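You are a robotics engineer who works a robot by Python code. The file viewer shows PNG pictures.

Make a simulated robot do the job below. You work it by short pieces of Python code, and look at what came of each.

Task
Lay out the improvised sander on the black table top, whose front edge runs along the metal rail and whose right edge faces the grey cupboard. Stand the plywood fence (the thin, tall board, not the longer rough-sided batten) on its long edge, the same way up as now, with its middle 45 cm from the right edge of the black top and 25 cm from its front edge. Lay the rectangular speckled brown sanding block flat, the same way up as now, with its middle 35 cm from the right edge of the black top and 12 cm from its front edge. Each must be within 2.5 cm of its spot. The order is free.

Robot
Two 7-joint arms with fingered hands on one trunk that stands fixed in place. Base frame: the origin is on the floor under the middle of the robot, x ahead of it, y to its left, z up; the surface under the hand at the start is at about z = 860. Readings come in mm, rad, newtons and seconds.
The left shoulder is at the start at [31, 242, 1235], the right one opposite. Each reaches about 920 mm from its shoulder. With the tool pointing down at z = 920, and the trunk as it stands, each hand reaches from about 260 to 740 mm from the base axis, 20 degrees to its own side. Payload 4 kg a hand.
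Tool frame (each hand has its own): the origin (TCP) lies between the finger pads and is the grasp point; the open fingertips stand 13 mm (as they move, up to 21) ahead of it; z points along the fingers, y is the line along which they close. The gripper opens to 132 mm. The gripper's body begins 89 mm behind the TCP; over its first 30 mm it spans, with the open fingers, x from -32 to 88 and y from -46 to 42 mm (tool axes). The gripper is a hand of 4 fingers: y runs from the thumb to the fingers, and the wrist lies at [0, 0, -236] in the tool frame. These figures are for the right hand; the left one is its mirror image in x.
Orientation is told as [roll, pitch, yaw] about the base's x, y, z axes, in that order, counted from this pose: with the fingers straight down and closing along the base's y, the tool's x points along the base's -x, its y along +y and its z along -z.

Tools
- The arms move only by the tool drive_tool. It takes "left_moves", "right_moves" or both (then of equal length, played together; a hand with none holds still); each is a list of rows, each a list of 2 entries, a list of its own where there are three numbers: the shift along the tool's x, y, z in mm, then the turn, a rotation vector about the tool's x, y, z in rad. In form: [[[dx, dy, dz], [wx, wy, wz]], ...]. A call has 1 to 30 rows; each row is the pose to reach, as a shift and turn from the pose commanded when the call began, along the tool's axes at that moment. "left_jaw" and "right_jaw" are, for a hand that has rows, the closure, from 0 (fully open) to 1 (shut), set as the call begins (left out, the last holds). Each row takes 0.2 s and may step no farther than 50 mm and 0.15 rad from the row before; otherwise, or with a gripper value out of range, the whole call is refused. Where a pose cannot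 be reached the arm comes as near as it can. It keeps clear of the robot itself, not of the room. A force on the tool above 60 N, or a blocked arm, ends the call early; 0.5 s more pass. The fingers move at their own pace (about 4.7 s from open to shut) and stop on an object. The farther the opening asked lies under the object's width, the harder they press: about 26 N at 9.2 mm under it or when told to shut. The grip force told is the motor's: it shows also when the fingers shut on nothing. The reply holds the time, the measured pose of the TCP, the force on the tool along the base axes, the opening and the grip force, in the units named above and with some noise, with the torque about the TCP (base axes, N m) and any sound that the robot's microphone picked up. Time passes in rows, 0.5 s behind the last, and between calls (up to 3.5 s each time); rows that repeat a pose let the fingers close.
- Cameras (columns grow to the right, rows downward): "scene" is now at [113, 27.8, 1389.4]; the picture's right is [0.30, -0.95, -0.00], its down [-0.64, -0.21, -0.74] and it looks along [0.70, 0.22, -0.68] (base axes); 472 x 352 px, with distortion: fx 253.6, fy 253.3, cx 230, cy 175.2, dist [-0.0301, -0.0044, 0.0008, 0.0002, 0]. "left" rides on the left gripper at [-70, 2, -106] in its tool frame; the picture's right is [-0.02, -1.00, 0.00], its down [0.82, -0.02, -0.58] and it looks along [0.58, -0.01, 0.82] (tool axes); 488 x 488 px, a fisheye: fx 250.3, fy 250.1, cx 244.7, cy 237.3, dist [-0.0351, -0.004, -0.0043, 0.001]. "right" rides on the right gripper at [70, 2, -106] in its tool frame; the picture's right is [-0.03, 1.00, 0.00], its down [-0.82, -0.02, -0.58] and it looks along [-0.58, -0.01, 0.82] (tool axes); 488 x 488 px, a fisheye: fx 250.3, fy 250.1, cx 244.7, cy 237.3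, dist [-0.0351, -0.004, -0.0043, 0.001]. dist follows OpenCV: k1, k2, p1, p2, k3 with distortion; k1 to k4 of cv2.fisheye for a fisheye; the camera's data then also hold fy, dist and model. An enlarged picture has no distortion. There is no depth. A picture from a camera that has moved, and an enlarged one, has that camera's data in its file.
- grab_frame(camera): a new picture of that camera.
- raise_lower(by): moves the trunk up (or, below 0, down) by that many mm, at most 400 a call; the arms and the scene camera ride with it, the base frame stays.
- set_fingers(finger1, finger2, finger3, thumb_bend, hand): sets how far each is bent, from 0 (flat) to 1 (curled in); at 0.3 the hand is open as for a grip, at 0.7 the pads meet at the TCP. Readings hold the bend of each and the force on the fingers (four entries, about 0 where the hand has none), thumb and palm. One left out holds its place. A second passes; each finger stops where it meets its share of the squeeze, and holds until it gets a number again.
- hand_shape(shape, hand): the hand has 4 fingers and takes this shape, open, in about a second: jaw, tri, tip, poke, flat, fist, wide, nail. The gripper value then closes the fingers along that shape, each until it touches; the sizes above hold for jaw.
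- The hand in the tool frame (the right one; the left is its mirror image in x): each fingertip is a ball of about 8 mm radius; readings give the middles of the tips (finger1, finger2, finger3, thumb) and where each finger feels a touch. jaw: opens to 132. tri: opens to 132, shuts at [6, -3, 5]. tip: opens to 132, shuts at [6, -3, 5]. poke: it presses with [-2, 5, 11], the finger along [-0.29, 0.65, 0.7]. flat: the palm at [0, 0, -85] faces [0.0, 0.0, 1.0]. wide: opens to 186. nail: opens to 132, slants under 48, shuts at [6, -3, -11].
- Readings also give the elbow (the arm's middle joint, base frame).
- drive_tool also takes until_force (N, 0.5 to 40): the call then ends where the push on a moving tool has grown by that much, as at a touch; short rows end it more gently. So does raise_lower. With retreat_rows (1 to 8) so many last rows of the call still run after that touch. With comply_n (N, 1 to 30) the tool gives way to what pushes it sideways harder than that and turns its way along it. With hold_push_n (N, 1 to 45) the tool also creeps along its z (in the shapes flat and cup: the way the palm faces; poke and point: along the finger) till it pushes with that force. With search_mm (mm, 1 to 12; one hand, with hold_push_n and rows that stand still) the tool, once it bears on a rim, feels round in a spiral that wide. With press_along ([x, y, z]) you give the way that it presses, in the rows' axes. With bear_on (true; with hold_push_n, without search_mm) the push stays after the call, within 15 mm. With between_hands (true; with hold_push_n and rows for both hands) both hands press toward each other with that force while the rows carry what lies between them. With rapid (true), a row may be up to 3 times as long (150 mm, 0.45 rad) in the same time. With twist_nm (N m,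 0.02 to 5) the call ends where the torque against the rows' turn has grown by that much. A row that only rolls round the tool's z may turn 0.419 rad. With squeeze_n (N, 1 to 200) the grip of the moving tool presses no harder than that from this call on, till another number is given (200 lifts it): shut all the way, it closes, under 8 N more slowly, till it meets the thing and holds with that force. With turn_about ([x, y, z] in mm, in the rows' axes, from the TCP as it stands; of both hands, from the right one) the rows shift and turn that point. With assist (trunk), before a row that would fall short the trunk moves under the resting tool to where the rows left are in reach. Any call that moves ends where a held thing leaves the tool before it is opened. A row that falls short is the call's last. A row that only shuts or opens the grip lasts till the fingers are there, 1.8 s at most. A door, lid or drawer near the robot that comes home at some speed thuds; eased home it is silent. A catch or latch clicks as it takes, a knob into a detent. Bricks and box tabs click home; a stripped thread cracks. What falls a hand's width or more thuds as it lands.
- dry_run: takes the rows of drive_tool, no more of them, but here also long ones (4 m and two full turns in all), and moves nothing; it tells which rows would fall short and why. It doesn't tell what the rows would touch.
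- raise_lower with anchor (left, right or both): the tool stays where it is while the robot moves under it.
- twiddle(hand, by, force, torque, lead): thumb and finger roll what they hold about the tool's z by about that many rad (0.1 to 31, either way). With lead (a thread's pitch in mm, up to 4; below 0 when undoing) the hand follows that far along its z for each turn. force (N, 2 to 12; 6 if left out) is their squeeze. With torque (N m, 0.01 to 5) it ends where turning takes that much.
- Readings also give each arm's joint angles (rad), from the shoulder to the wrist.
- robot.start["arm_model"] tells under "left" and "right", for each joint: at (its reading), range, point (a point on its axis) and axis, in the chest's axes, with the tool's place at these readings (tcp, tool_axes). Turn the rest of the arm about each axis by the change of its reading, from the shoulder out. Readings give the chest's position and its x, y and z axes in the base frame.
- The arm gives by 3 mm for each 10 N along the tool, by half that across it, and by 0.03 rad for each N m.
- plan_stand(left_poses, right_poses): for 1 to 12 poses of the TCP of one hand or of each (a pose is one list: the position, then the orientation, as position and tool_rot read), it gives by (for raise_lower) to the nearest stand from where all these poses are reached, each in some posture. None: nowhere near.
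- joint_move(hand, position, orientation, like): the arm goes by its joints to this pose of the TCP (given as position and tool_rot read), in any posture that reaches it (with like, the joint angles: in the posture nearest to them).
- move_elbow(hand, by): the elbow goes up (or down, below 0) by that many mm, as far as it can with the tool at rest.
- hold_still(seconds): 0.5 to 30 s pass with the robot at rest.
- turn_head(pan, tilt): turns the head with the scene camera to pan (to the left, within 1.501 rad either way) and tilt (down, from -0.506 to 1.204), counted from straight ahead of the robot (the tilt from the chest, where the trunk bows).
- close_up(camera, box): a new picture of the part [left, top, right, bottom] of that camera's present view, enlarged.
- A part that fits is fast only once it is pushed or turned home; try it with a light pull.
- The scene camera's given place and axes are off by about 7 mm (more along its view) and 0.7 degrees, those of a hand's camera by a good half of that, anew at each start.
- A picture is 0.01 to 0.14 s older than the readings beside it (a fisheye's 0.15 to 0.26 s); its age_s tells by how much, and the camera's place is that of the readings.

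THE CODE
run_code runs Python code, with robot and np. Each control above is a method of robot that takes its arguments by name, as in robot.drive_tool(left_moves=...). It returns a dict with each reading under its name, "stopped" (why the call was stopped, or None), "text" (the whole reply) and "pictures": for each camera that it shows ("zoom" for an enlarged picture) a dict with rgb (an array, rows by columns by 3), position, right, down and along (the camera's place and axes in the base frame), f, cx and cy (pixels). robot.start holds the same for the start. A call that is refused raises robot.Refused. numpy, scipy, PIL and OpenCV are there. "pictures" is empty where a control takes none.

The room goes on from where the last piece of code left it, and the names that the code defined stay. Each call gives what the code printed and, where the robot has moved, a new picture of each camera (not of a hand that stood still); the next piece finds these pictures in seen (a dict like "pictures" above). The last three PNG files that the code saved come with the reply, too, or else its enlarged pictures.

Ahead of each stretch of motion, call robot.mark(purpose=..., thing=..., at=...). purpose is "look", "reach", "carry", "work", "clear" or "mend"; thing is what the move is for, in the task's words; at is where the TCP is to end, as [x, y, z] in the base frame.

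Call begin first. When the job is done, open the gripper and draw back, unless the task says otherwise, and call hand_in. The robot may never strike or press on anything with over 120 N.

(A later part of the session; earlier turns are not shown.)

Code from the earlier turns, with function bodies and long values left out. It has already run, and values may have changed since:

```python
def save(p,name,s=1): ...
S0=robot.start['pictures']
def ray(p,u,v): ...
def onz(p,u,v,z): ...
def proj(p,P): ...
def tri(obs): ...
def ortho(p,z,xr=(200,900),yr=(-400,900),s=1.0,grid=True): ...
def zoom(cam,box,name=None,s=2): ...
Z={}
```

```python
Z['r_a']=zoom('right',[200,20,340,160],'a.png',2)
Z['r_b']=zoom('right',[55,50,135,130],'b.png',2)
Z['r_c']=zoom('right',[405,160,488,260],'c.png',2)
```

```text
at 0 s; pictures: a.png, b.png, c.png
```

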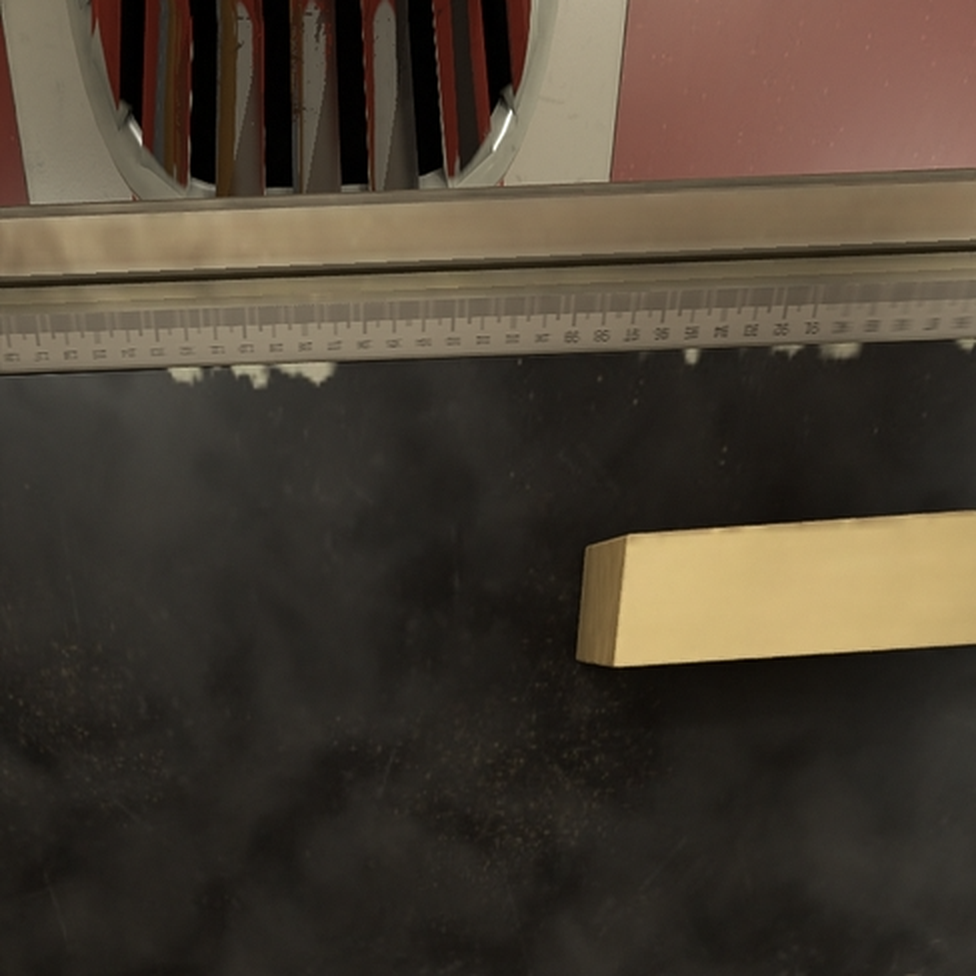

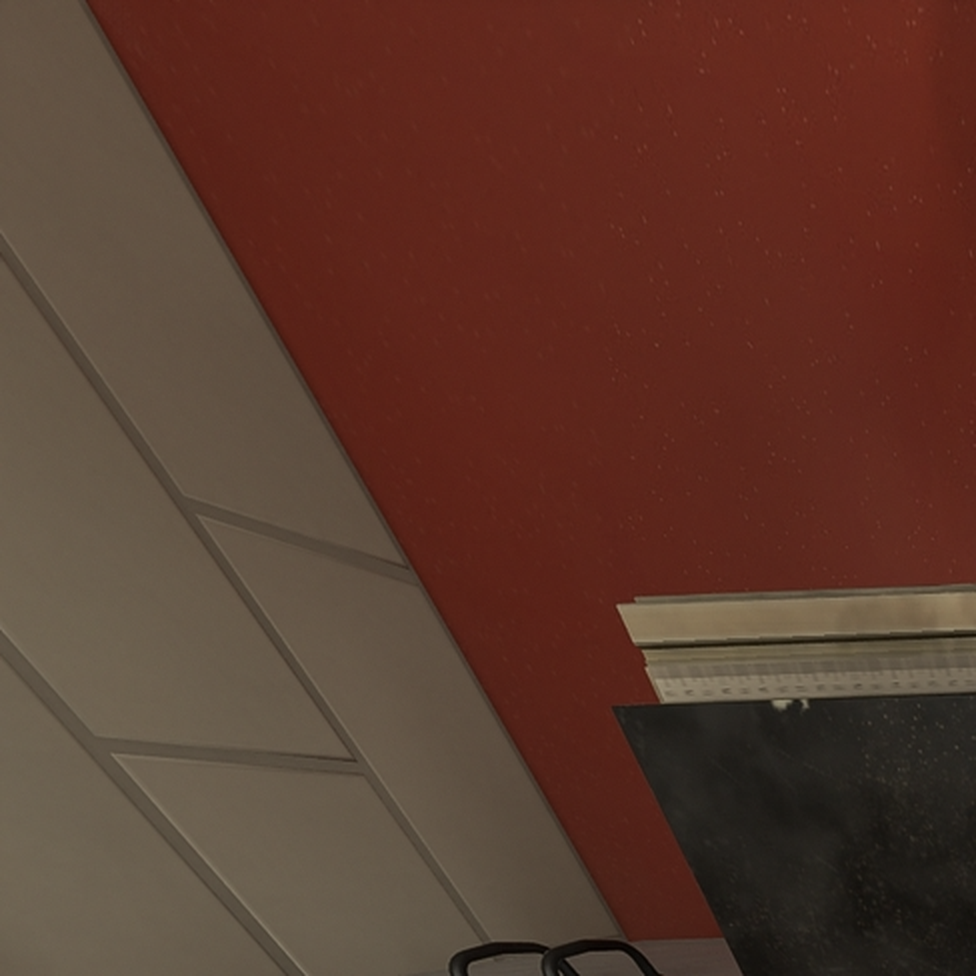

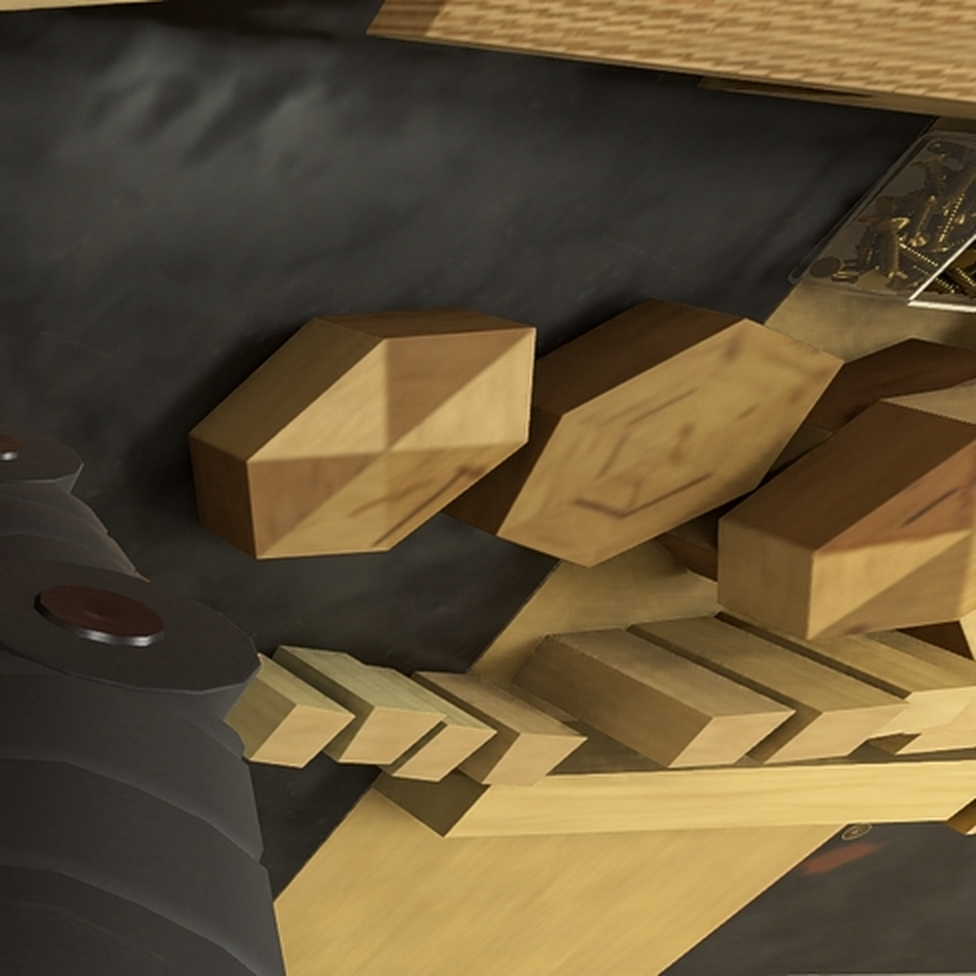

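```python
from scipy.optimize import least_squares
from scipy.spatial.transform import Rotation as Rot
SC={k:2 for k in Z}; SC['s_fence']=2.5
O={
'hexC':[('s_blk',211,332),('l_b',330,249),('r_c',386,453)],
'hFR':[('s_blk',221,431),('l_b',360,376),('r_c',386,338)],
'hFL':[('s_blk',75,404),('l_b',274,380),('r_c',535,327)],
'hR':[('s_blk',353,354),('l_b',433,242),('r_c',247,461)],
'hBR':[('s_blk',341,261),('l_b',409,74),('r_c',256,558)],
'hBL':[('s_blk',205,238),('l_b',290,81),('r_c',388,550)],
'hL':[('s_blk',75,306),('l_b',228,253),('r_c',529,442)],
'T_hFR':[('s_blk',236,496),('l_b',343,392),('r_c',314,318)],
'T_hR':[('s_blk',368,420),('r_c',190,435)],
'T_hFL':[('s_blk',96,469),('l_b',263,394),('r_c',456,308)],
'fRF':[('s_fr',742,403),('l_c',316,826),('r_fence',505,735)],
'fRB':[('s_fr',802,335),('l_c',341,779),('r_fence',472,791)],
'fRFb':[('s_fr',759,455),('r_fence',472,736)],
'fRBb':[('s_fr',816,387),('r_fence',441,786)],
'fLF':[('s_fence',103,231),('l_a',408,641)],
'fLB':[('s_fence',152,202),('l_a',379,577)],
'bRF':[('s_bat',511,200),('r_a',628,534),('l_c',675,856)],
'bRB':[('s_bat',533,126),('r_a',614,667),('l_c',726,792)],
'T_bRF':[('s_bat',507,285),('r_a',586,547)],
'T_cor':[('s_cor',688,433),('r_b',612,706)],
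'T_chip':[('s_bat',397,377),('r_a',691,355),('l_c',480,907)],
'T_chipA':[('s_bat',716,474),('r_a',335,363),('l_c',636,911)],
'T_chipB':[('s_bat',879,526),('r_a',168,368),('l_c',708,913)],
'T_bw':[('s_fence',331,695),('l_a',913,873),('r_fence',968,571)],
'T_kFL':[('s_blk',456,321),('l_c',283,118)],
'T_kFR':[('s_blk',733,380),('l_c',572,131)],
'pin':[('s_fence',207,110),('l_a',58,254)],
'boxBL':[('s_fence',465,273),('l_a',650,466),('r_fence',862,945)],
'boxBR':[('s_fence',624,328),('l_a',866,507),('r_fence',738,934)],
'sb':[('s_blk',326,98),('r_c',297,705)],
}
def px(k,U,V): return (U+.5)/SC[k]-.5,(V+.5)/SC[k]-.5
def corr(p,c):
    # c: 6-vector in the camera's own axes
    B=np.stack([p['right'],p['down'],p['along']],1); q=dict(p)
    q['position']=p['position']+B@c[:3]; B2=B@Rot.from_rotvec(c[3:]).as_matrix()
    q['right'],q['down'],q['along']=B2.T; return q
def bundle(zprior=(860,10),verbose=True):
    names=list(O); X0=np.array([tri([(Z[k],*px(k,U,V)) for k,U,V in O[n]])[0] for n in names])
    ci={'s':0,'l':1,'r':2}
    sig=np.array([[4,4,7,.007,.007,.007],[2.3,2.3,4,.004,.004,.004],[2.3,2.3,4,.004,.004,.004]])
    def res(x):
        C=x[:18].reshape(3,6); zt=x[18]; X=x[19:].reshape(-1,3); r=list((C/sig).ravel())+[(zt-zprior[0])/zprior[1]]
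        ZZ={k:corr(Z[k],C[ci[k[0]]]) for k in Z}
        for n,P in zip(names,X):
            for k,U,V in O[n]: r+=list((proj(ZZ[k],P)[0]-px(k,U,V))/0.8)
            if n[:2]=='T_': r.append((P[2]-zt)/0.7)
        return np.array(r)
    s=least_squares(res,np.r_[np.zeros(18),860,X0.ravel()],x_scale='jac',loss='soft_l1')
    C=s.x[:18].reshape(3,6); X=dict(zip(names,s.x[19:].reshape(-1,3)))
    cov=np.linalg.inv(s.jac.T@s.jac); sd=np.sqrt(np.diag(cov))
    print('cost',s.cost,len(s.fun),'zt',s.x[18],sd[18]); print(np.round(C,4))
    if verbose:
        for i,n in enumerate(names): print(n,np.round(X[n],1),np.round(sd[19+3*i:22+3*i],1),[np.round(proj(corr(Z[k],C[ci[k[0]]]),X[n])[0]-px(k,U,V),1).tolist() for k,U,V in O[n]])
    return dict(s=C[0],l=C[1],r=C[2]),X,s.x[18]
np.set_printoptions(suppress=True)
C,X,zt=bundle()
```

```text
cost 16.788610636160918 188 zt 861.4359214549271 3.430752369665885
[[ -1.925    1.09   -14.7318   0.0004  -0.0229   0.007 ]
 [  0.5836   0.5075   4.5938  -0.002    0.0003   0.0045]
 [  0.3194   2.348    3.4175   0.0007   0.0014   0.0002]]
hexC [599.3 445.3 889.8] [2.8 2.3 3.4] [[0.1, -0.4], [-0.2, -0.1], [-0.1, -0.8]]
hFR [555.2 416.4 890.8] [2.6 2.3 3.4] [[-1.2, 0.1], [0.7, 0.1], [-0.3, 0.3]]
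hFL [552.4 467.3 891.4] [2.7 2.4 3.4] [[0.5, -0.0], [-0.4, 0.2], [0.2, 0.1]]
hR [602.2 393.3 890.1] [2.7 2.2 3.4] [[-0.0, 0.3], [0.1, 0.1], [0.1, 0.6]]
hBR [645.8 421.4 889.6] [2.9 2.3 3.4] [[-0.2, 0.4], [0.2, 0.0], [0.1, 0.5]]
hBL [642.9 473.4 890.1] [2.9 2.5 3.4] [[-0.0, 0.3], [0.1, -0.0], [0.1, 0.2]]
hL [596.5 496.8 890.8] [2.8 2.6 3.4] [[-0.6, -0.4], [0.3, 0.1], [-0.4, -0.0]]
T_hFR [555.4 417.  861.3] [2.7 2.2 3.4] [[0.2, 0.1], [0.0, -0.5], [0.3, -0.3]]
T_hR [601.8 393.  861.4] [2.8 2.3 3.5] [[-0.1, -0.3], [-0.2, -0.3]]
T_hFL [552.9 468.8 861.6] [2.7 2.4 3.5] [[-0.1, -0.3], [-0.3, 0.0], [-0.3, -0.4]]
fRF [438.9 321.  941.5] [2.5 1.8 3.1] [[0.4, -0.2], [-0.6, 0.5], [0.1, 0.1]]
fRB [459.9 318.7 941.6] [2.5 1.8 3.1] [[-0.5, -0.0], [0.5, -0.6], [-0.6, -0.9]]
fRFb [438.4 320.5 925.6] [2.5 1.9 3.3] [[-0.1, -0.1], [-0.3, -0.2]]
fRBb [458.9 317.7 926.3] [2.5 1.9 3.3] [[-0.0, -0.0], [-0.0, -0.0]]
fLF [493.6 775.5 942.8] [2.9 4.3 3.6] [[0.1, 0.0], [-0.1, 0.1]]
fLB [513.3 771.1 944. ] [2.9 4.4 3.6] [[-0.2, -0.1], [0.1, -0.2]]
bRF [422.9  93.8 915. ] [2.5 2.  3.3] [[0.5, -0.0], [0.2, 0.3], [-0.2, 0.7]]
bRB [455.1  94.8 913.9] [2.5 2.  3.3] [[-0.2, 0.5], [0.1, -0.0], [0.3, -0.3]]
T_bRF [422.7  93.7 861.6] [2.6 2.  3.5] [[-0.1, 0.2], [-0.1, 0.1]]
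T_cor [ 375.  -311.8  861.3] [3.2 4.8 3.5] [[0.0, -0.1], [-0.0, -0.2]]
T_chip [376.7 120.4 861.3] [2.6 2.  3.4] [[0.3, 0.3], [0.5, 0.1], [0.4, -0.0]]
T_chipA [375.8   9.9 861.7] [2.7 2.4 3.5] [[0.1, 0.4], [0.2, 0.3], [-0.1, 0.2]]
T_chipB [375.3 -42.5 861.3] [2.8 2.7 3.5] [[-0.2, -0.3], [-0.4, -0.1], [-0.1, 0.1]]
T_bw [375.4 594.5 861.1] [2.8 3.1 3.5] [[0.6, 0.0], [0.0, -0.7], [0.5, -0.2]]
T_kFL [657.5 387.1 861.6] [2.9 2.2 3.5] [[0.2, 0.1], [-0.2, -0.0]]
T_kFR [657.2 281.2 861.6] [2.9 2.1 3.5] [[0.2, -0.1], [-0.2, -0.0]]
pin [593.  837.4 923.7] [3.3 5.4 4.1] [[0.2, 0.0], [-0.1, 0.1]]
boxBL [556.2 677.  896.6] [2.9 3.6 3.5] [[-0.3, -0.0], [0.1, 0.1], [-0.1, 0.4]]
boxBR [545.9 587.5 897. ] [2.8 3.  3.4] [[0.0, -0.1], [-0.0, -0.1], [-0.1, -0.3]]
sb [707.5 456.4 910.1] [3.4 2.9 3.5] [[0.1, 0.2], [0.1, 0.2]]
at 0 s; pictures: none, as the robot has not moved
```

```python
ZC={k:corr(Z[k],C[k[0]]) for k in Z}
def onplane(p,u,v,P0,n):
    o,d=ray(p,u,v); return o+d*((P0-o)@n)/(d@n)
fd=(X['fLF']+X['fLB']-X['fRF']-X['fRB'])/2; L=np.linalg.norm(fd); fd/=L; fn=np.cross(fd,[0,0,1])
fc=(X['fLF']+X['fLB']+X['fRF']+X['fRB'])/4
print('fence',L,fd,fc,np.degrees(np.arctan2(fd[0],fd[1])))
for U,V in [(153,285),(160,256),(190,243)]:
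    P=onplane(ZC['s_fr'],*px('s_fr',U,V),X['fRF'],fn); print('notch',P.round(1),(P-X['fRF'])@fd)
print('foot right back',onz(ZC['r_c'],*px('r_c',698,86),zt))
print('foot left front',onz(ZC['s_fence'],*px('s_fence',203,383),zt))
ex=np.array([1.,0,0])
for U,V in [(445,264),(732,322)]: print('block top front',onplane(ZC['s_blk'],*px('s_blk',U,V),X['T_kFL'],ex))
print('block back right bottom',onz(ZC['s_blk'],*px('s_blk',796,272),zt))
for U,V in [(445,262),(733,320),(794,216),(519,164)]: print('top',onz(ZC['s_blk'],*px('s_blk',U,V),888))
for U,V in [(514,785),(546,843),(970,780),(970,843)]: print('batten',onz(ZC['l_a'],*px('l_a',U,V),914.5))
sc=corr(S0['scene'],C['s']); rc=corr(S0['right'],C['r'])
print('back right corner',onz(sc,1203/3-.33,447/3-.33,zt), onz(ZC['s_cor'],*px('s_cor',565,0),zt), onz(ZC['r_b'],*px('r_b',742,974),zt))
save(ortho(sc,zt,xr=(300,1000)),'o1.png'); save(ortho(rc,zt,xr=(300,1000)),'o2.png')
h=-np.pi/2
for pose in [[688,334,886,0,0,h],[495,38,886,0,0,h],[483,598,920,0,0,h-.119],[625,190,920,0,0,h]]:
    try: print(pose,robot.plan_stand(left_poses=[pose])['text'])
    except Exception as e: print(e)
```

```text
fence 456.64117407671085 [0.11842076 0.99295499 0.00411162] [476.41145678 546.59590025 942.47371879] 6.801026526080643
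notch [460.6 503.3 899.8] 183.34471391162995
notch [459.6 495.2 913. ] 175.28221094841842
notch [458.  481.6 923. ] 161.6464511864888
foot right back [480.85302183 502.70450303 861.43592145]
foot left front [493.65944992 776.8649798  861.43592145]
block top front [657.50398151 387.31935034 887.57987686]
block top front [657.50398151 279.98412147 887.67789128]
block back right bottom [719.16798965 281.01440036 861.43592145]
top [658.05576395 387.52407816 888.        ]
top [658.2290611  279.88205552 888.        ]
top [718.08681531 279.9967693  888.        ]
top [718.00714953 387.28609555 888.        ]
batten [434.59925635 791.03204127 914.5       ]
batten [404.57478923 790.7782464  914.5       ]
batten [441.73218685 545.62812774 914.5       ]
batten [409.20704935 547.32644989 914.5       ]
back right corner [ 960.51590637 -307.66117969  861.43592145] [ 481.12934504 -311.39225324  861.43592145] [ 491.91031482 -312.26272461  861.43592145]
[688, 334, 886, 0, 0, -1.5707963267948966] by: -300.0
[495, 38, 886, 0, 0, -1.5707963267948966] by: 100.0
[483, 598, 920, 0, 0, -1.6897963267948966] by: -100.0
[625, 190, 920, 0, 0, -1.5707963267948966] by: -200.0
at 0 s; pictures: scene, o1.png, o2.png
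```

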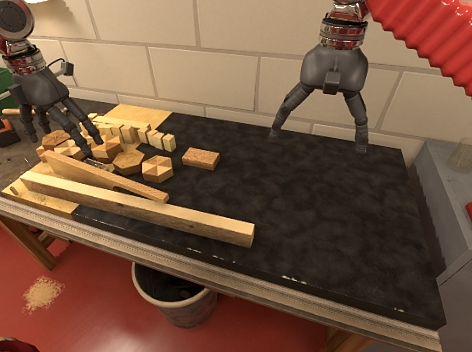

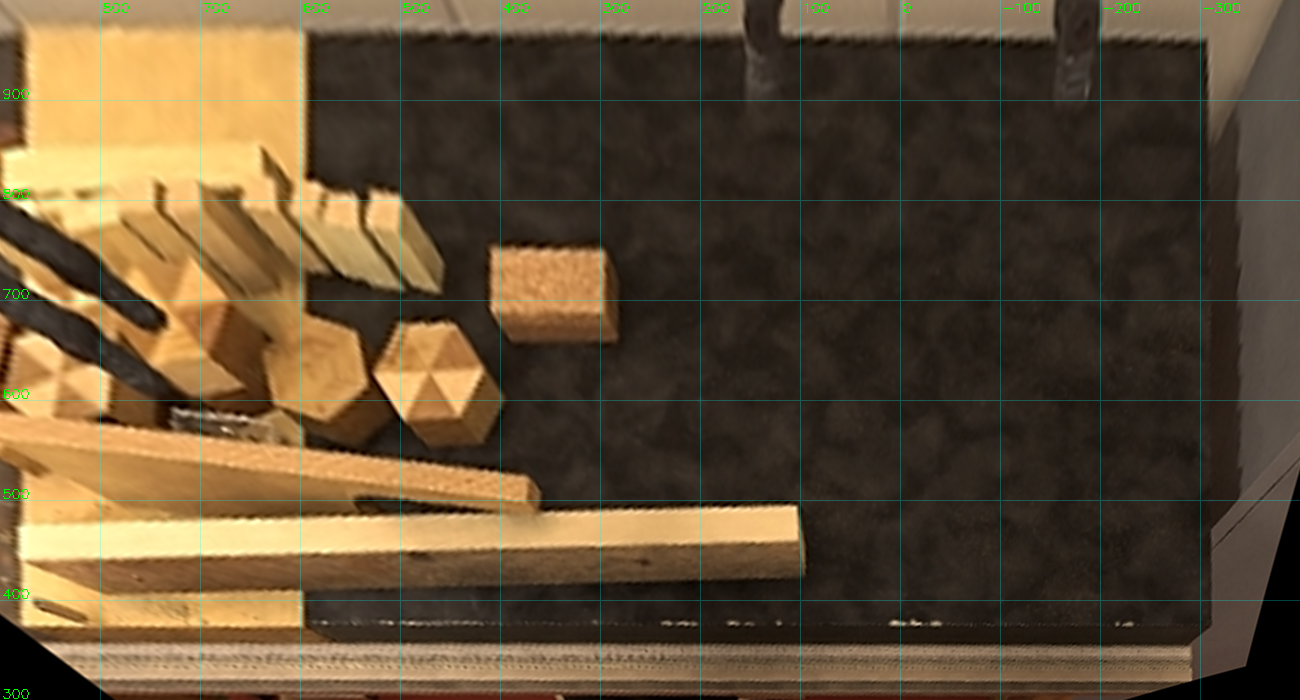

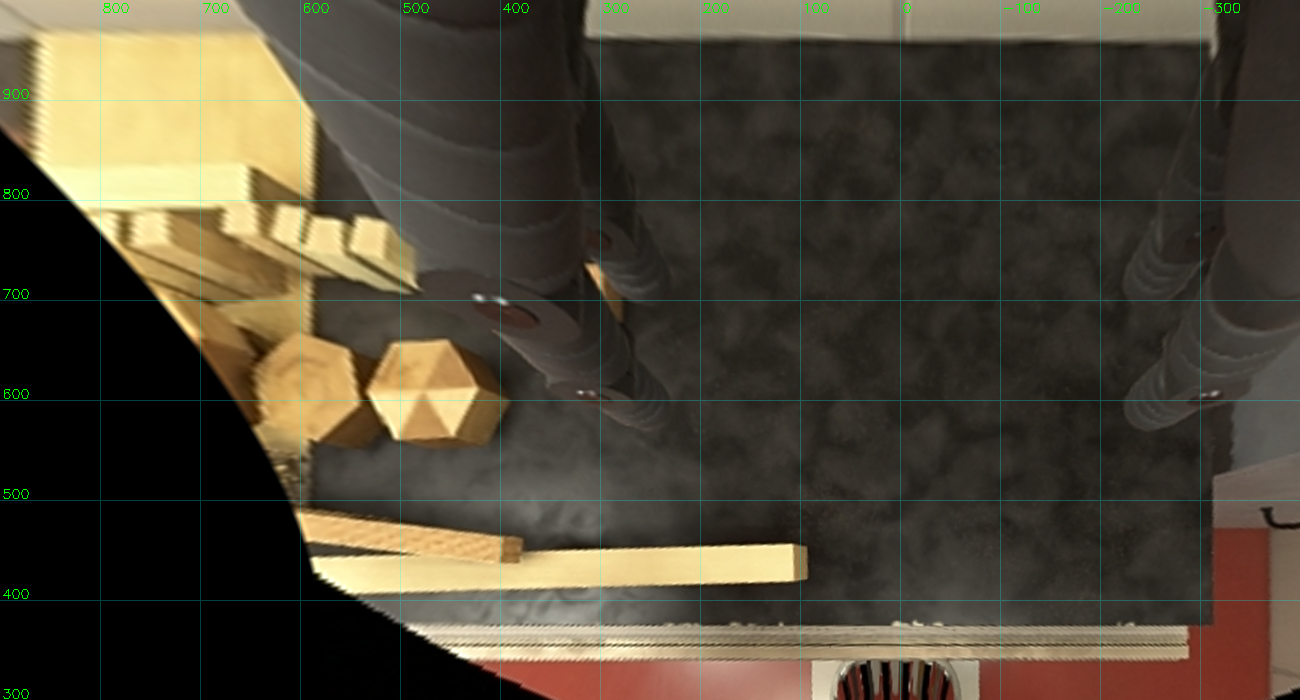

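```python
R0=np.diag([-1.,1,-1])
def Rof(rpy): return Rot.from_euler('xyz',rpy).as_matrix()@R0
cmd={'left':(np.array(robot.start['left_position']),Rof(robot.start['left_tool_rot'])),'right':(np.array(robot.start['right_position']),Rof(robot.start['right_tool_rot']))}
def rows(hand,poses):
    p0,Rc=cmd[hand]
    return [[(Rc.T@(np.array(p)-p0)).tolist(),Rot.from_matrix(Rc.T@R).as_rotvec().tolist()] for p,R in poses]
Rb=Rof([0,0,h]); Rf=Rof([0,0,h-.1187])
path=[([680,336,980],Rb),([688,334,886],Rb),([680,330,940],Rb),([560,60,940],Rb),([497,36,930],Rb),([497,36,886],Rb),([497,36,1000],Rb),([484,612,1000],Rf),([484,612,920],Rf),([484,612,1010],Rf),([625,205,1010],Rb),([625,205,920],Rb),([600,230,1040],Rb)]
r=robot.dry_run(left_moves=rows('left',path)); print(r['text']); print({k:v for k,v in r.items() if k not in('text','pictures')})
print(robot.plan_stand(left_poses=[[688,334,886,0,0,h],[495,38,886,0,0,h],[483,598,920,0,0,h-.119],[625,190,920,0,0,h]])['text'])
```

```text
left hand would fall short: row 4, 5, 6, 7, 8 (row 4: the arm would meet the other arm; short by 39.0 mm and 0.0 rad; another posture of the arm reaches the last pose; with assist the robot looks for a place from which the rows are in reach)
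left fingertips at the last pose, as now bent (base frame): [[672.0, 211.0, 1038.0], [672.0, 247.0, 1038.0], [524.0, 247.0, 1038.0], [524.0, 211.0, 1038.0]]
{'stopped': None, 'left hand would fall short': 'row 4, 5, 6, 7, 8 (row 4: the arm would meet the other arm; short by 39.0 mm and 0.0 rad; another posture of the arm reaches the last pose; with assist the robot looks for a place from which the rows are in reach)', 'left fingertips at the last pose, as now bent (base frame)': [[672.0, 211.0, 1038.0], [672.0, 247.0, 1038.0], [524.0, 247.0, 1038.0], [524.0, 211.0, 1038.0]]}
by: -400.0
at 0 s; pictures: scene
```

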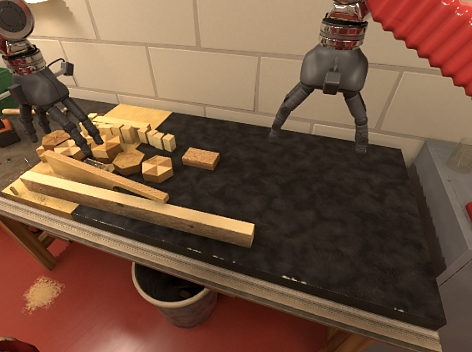

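```python
Rr=cmd['right'][1]
for tgt in ([490,-200,1130],[480,-250,1120]):
    r=robot.dry_run(left_moves=rows('left',path),right_moves=rows('right',[(tgt,Rr)]*len(path))); print(r['text'])
save(S0['right'],'a.png',2.4)
Z['s_r']=zoom('scene',[330,60,472,260],'b.png',2)
# centre of mass of the fence along its length
body=(L-183)*81; tong=183*17+60
com=(body*(L-183)/2+tong*(L-183/2))/(body+tong); print('com from left end',com,'from middle',L/2-com)
```

```text
every row is in reach
left fingertips at the last pose, as now bent (base frame): [[672.0, 211.0, 1038.0], [672.0, 247.0, 1038.0], [524.0, 247.0, 1038.0], [524.0, 211.0, 1038.0]]
right fingertips at the last pose, as now bent (base frame): [[472.0, -126.0, 1128.0], [508.0, -126.0, 1128.0], [508.0, -274.0, 1128.0], [472.0, -274.0, 1128.0]]
every row is in reach
left fingertips at the last pose, as now bent (base frame): [[672.0, 211.0, 1038.0], [672.0, 247.0, 1038.0], [524.0, 247.0, 1038.0], [524.0, 211.0, 1038.0]]
right fingertips at the last pose, as now bent (base frame): [[462.0, -176.0, 1118.0], [498.0, -176.0, 1118.0], [498.0, -324.0, 1118.0], [462.0, -324.0, 1118.0]]
com from left end 165.39678044250263 from middle 62.923806595852795
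at 0 s; pictures: scene, a.png, b.png
```

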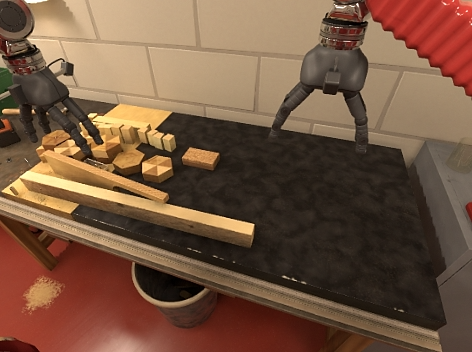

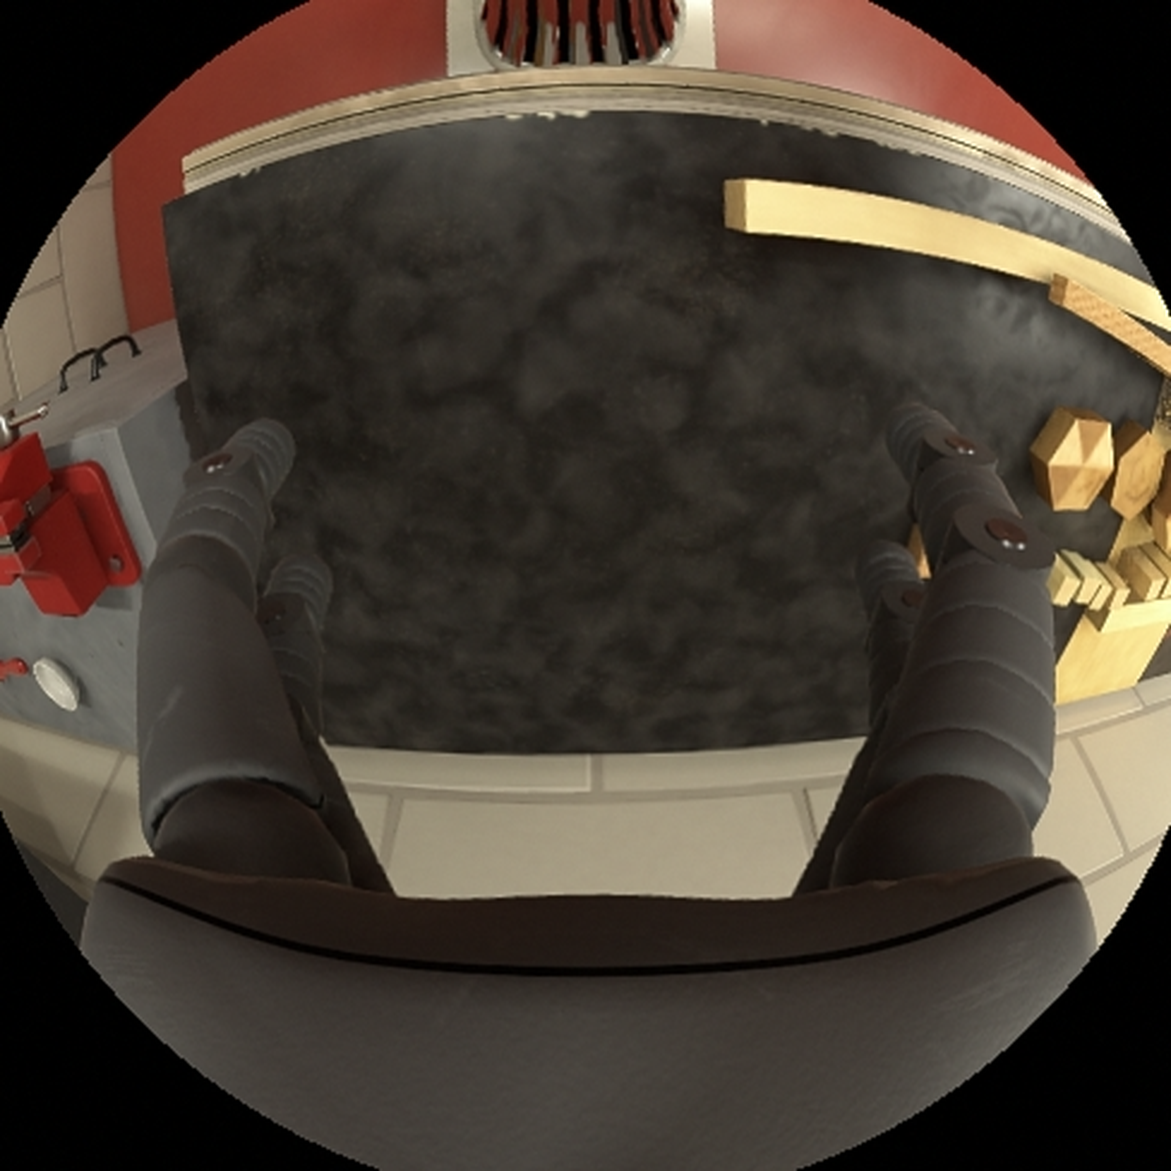

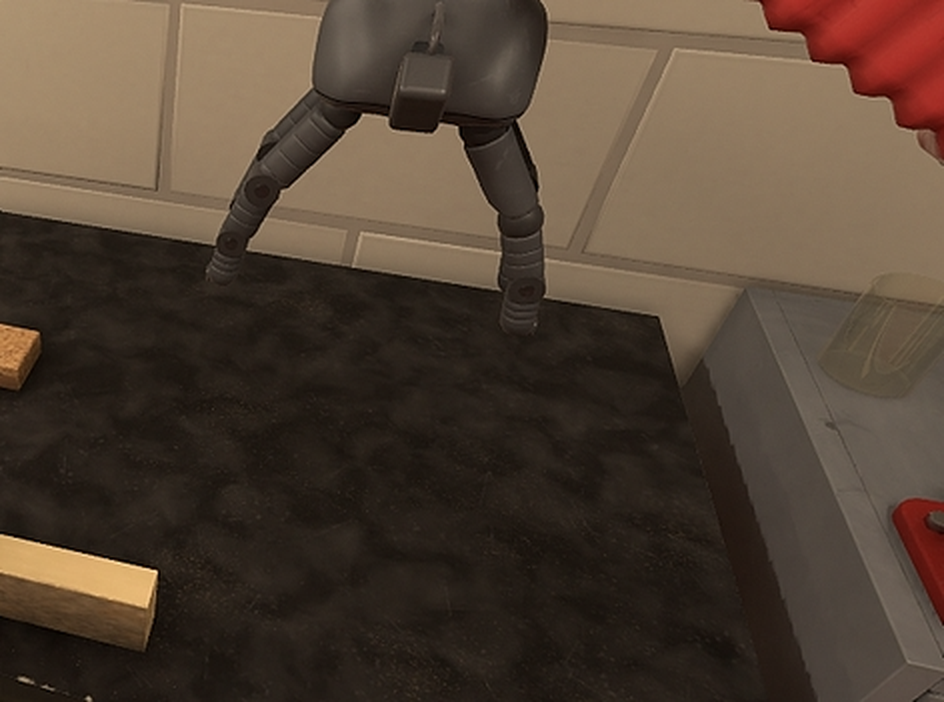

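```python
from scipy.spatial.transform import Slerp
def curve(pts,r=40):
    pts=[np.array(p,float) for p in pts]; out=[pts[0]]
    for a,b,c in zip(pts,pts[1:],pts[2:]):
        la=np.linalg.norm(a-b); lc=np.linalg.norm(c-b)
        A=b+(a-b)/la*min(r,la*.5); B=b+(c-b)/lc*min(r,lc*.5)
        for t in np.linspace(0,1,12): out.append((1-t)**2*A+2*t*(1-t)*b+t*t*B)
    out.append(pts[-1]); out=np.array(out)
    s=np.r_[0,np.cumsum(np.linalg.norm(np.diff(out,axis=0),axis=1))]
    return out,s
def prof(n,ramp=2):
    v=np.array([min(1,(i+1)/(ramp+1),(n-i)/(ramp+1)) for i in range(n)]); return np.cumsum(v)/v.sum()
def plan(hand,pts,R=None,step=42,r=40,n=None,turn=(0,1),ramp=2,astep=.135):
    p0,Rc=cmd[hand]; R=Rc if R is None else R
    out,s=curve([p0]+list(pts),r); sl=Slerp([0,1],Rot.from_matrix([Rc,R])); ang=Rot.from_matrix(Rc.T@R).magnitude()
    for m in ([n] if n else range(1,31)):
        u=prof(m,ramp); w=np.clip((u-turn[0])/(turn[1]-turn[0]),0,1)
        if np.diff(np.r_[0,u]).max()*s[-1]<=step and np.diff(np.r_[0,w]).max()*ang<=astep: break
    return [(np.array([np.interp(a*s[-1],s,out[:,i]) for i in range(3)]),sl(b).as_matrix()) for a,b in zip(u,w)]
def show(r,hand='left'):
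    print('stopped',r['stopped'],'t',r.get('clock'))
    for k in ['position','tool_rot','force','moment','grip_width','grip_force','finger forces','fingertips','joint angles','elbow']: print(' ',k,r.get(hand+'_'+k))
    print({k:v for k,v in r.items() if k not in robot.start})
def go(left=None,right=None,**kw):
    a={}
    if left: a['left_moves']=rows('left',left)
    if right: a['right_moves']=rows('right',right)
    r=robot.drive_tool(**a,**kw)
    for hnd,ps in(('left',left),('right',right)):
        if ps: cmd[hnd]=(np.array(ps[-1][0],float),ps[-1][1]) if not r['stopped'] else (np.array(r[hnd+'_position']),Rof(r[hnd+'_tool_rot']))
    return r
pl=plan('left',[[688,334,1010],[688,334,945]],Rb,r=60,turn=(0,.9))
pr=plan('right',[[490,-200,1135]],n=len(pl))
print(len(pl),robot.dry_run(left_moves=rows('left',pl),right_moves=rows('right',pr))['text'])
robot.mark(purpose='reach',thing='sanding block',at=[688,334,886])
r=go(pl,pr,left_jaw=0.3); print(r['text'])
```

```text
15 every row is in reach
left fingertips at the last pose, as now bent (base frame): [[760.0, 315.0, 943.0], [760.0, 351.0, 943.0], [612.0, 351.0, 943.0], [612.0, 315.0, 943.0]]
right fingertips at the last pose, as now bent (base frame): [[472.0, -126.0, 1133.0], [508.0, -126.0, 1133.0], [508.0, -274.0, 1133.0], [472.0, -274.0, 1133.0]]
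clock: 4.3
left_position: [685.7, 334.5, 948.1]
left_tool_rot: [0.001, 0.003, -1.57]
left_force: [0.3, 0.0, -0.2]
left_moment: [0.01, 0.0, -0.01]
left_grip_width: 91.9
left_grip_force: 0.0
left_shape: jaw
left_bend: [0.42, 0.42, 0.42, 0.42]
left_finger forces: [0.0, 0.0, 0.1, 0.1, 0.1, 0.0]
left_fingertips: [[-17.8, 53.8, 5.4], [17.2, 53.8, 5.4], [18.1, -53.6, 4.8], [-17.9, -53.7, 5.1]]
left_joint angles: [1.415, 0.447, -1.187, 0.691, 1.227, -1.616, 0.202]
left_elbow: [356.7, 369.9, 1179.2]
right_position: [489.5, -201.0, 1137.6]
right_tool_rot: [0.0, 0.002, 0.0]
right_force: [-0.3, -0.5, -0.8]
right_moment: [0.01, -0.01, 0.02]
right_grip_width: 131.8
right_grip_force: 0.1
right_shape: jaw
right_bend: [0.3, 0.3, 0.3, 0.3]
right_finger forces: [0.0, 0.1, 0.0, 0.0, 0.0, 0.0]
right_fingertips: [[17.8, 73.8, 5.2], [-18.4, 73.8, 5.0], [-18.2, -74.3, 5.0], [18.3, -74.2, 5.1]]
right_joint angles: [1.834, 0.749, -1.47, 1.765, 1.782, -1.785, -0.524]
right_elbow: [302.6, -458.9, 1300.2]
left joints allow a turn about the tool's z of: [3.142, -2.793]
right joints allow a turn about the tool's z of: [3.491, -2.443]
trunk travel left (down, up): [-461.0, 294.0]
chest position: [12.6, -0.3, 1234.2]
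chest axes: [[0.9991, -0.0001, -0.0432], [0.0001, 1.0, 0.0], [0.0432, -0.0001, 0.9991]]
head pan, tilt: [0.311, 0.744]
at 4 s; pictures: scene, right, left
```

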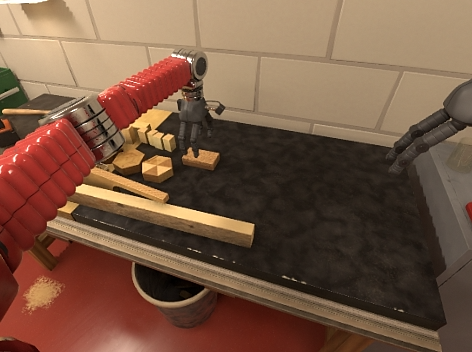

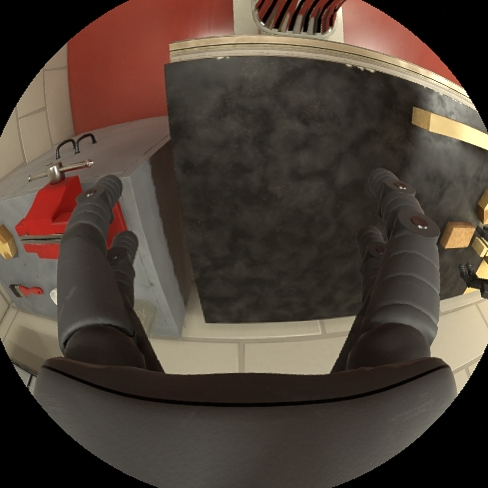

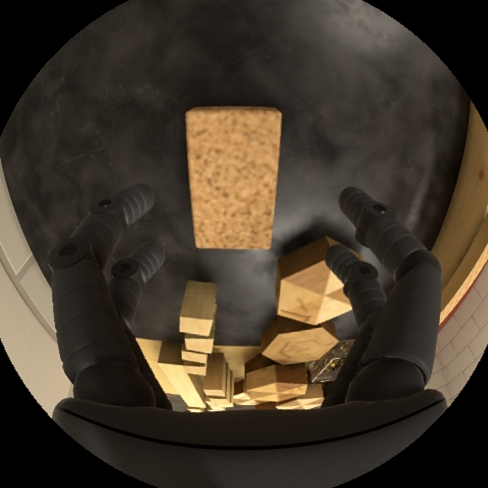

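```python
S1=dict(seen)
lc=corr(S1['left'],C['l'])
save(ortho(lc,887.6,xr=(540,780),yr=(240,520),s=4),'a.png')
Z['l2']=zoom('left',[160,90,380,340],'b.png',2); SC['l2']=2
save(ortho(corr(S1['right'],C['r']),zt,xr=(300,1000),yr=(-400,500)),'c.png')
for n in ['hexC','hBR','hBL','hR','sb']: print(n,(proj(corr(Z['l2'],C['l']),X[n])[0]+.5)*2-.5)
```

```text
hexC [638.5787694  766.80065787]
hBR [499.58293401 708.74881018]
hBL [489.4776053  823.44016434]
hR [671.9993143 637.3526327]
sb [288.29692878 839.63210328]
at 4 s; pictures: a.png, b.png, c.png
```

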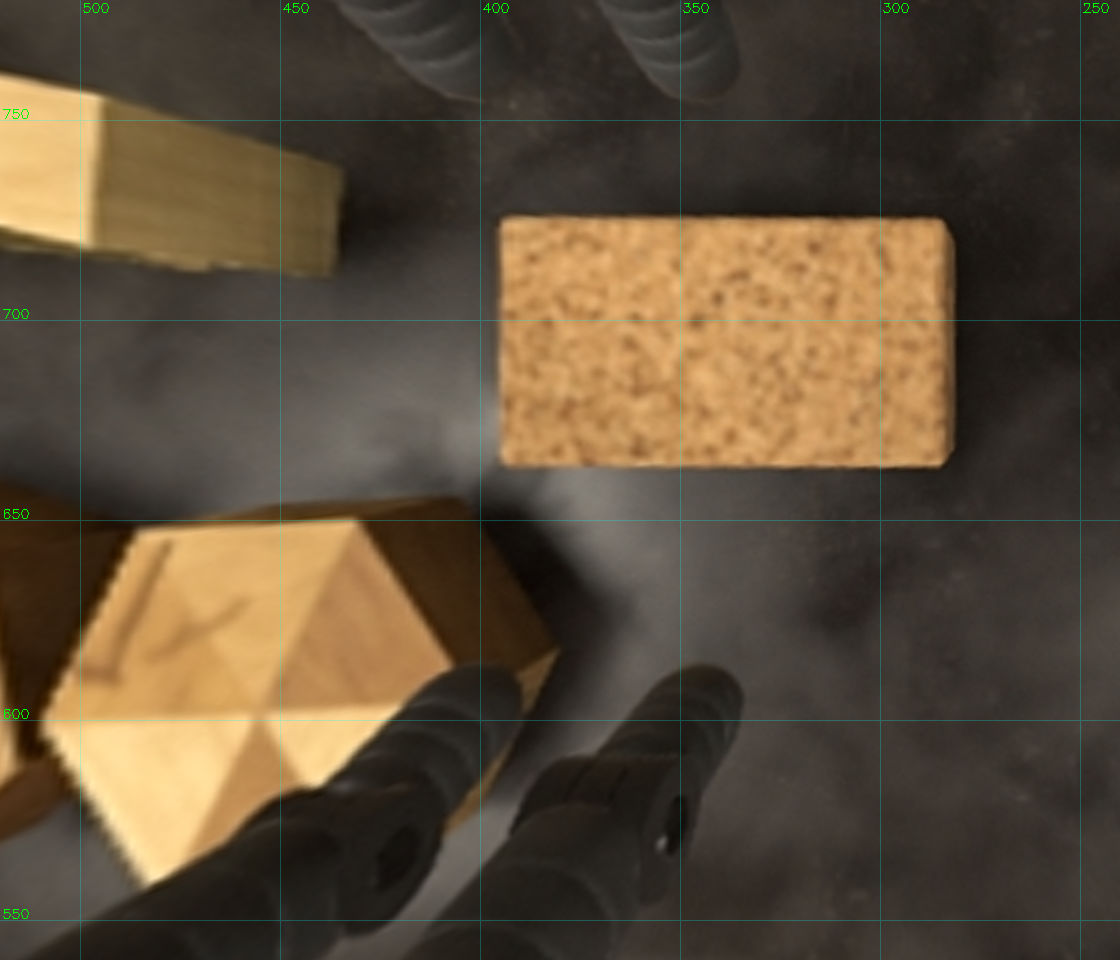

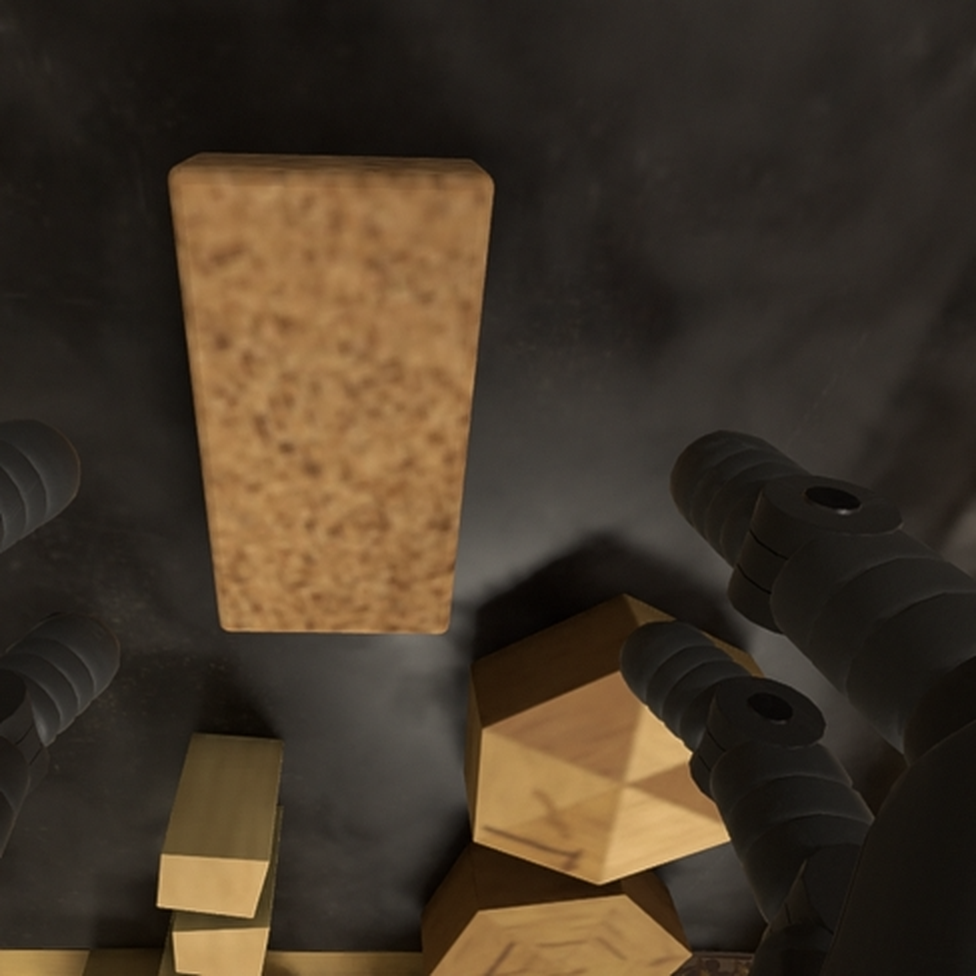

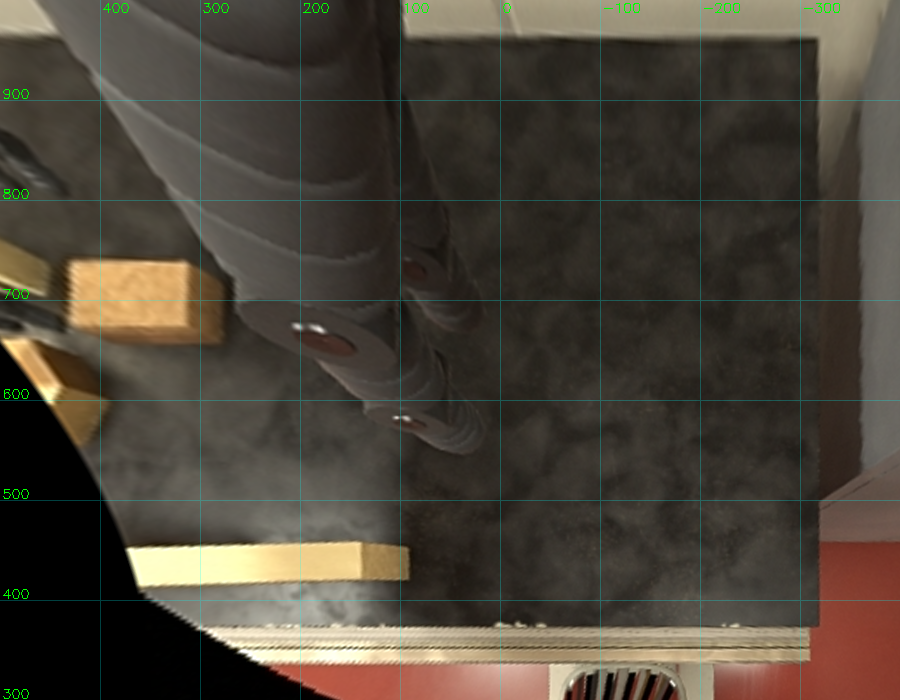

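```python
print(S1['left']['position'],Z['l2']['position'],r['pictures']['left']['position'] if 'left' in r['pictures'] else None)
Z['r2a']=zoom('right',[150,40,270,160],'a.png',2); SC['r2a']=2
Z['r2b']=zoom('right',[330,50,450,170],'b.png',2); SC['r2b']=2
Z['r2c']=zoom('right',[432,195,488,260],'c.png',2); SC['r2c']=2
```

```text
[ 688.1  263.5 1054.4] [ 688.1  263.5 1054.4] None
at 4 s; pictures: a.png, b.png, c.png
```

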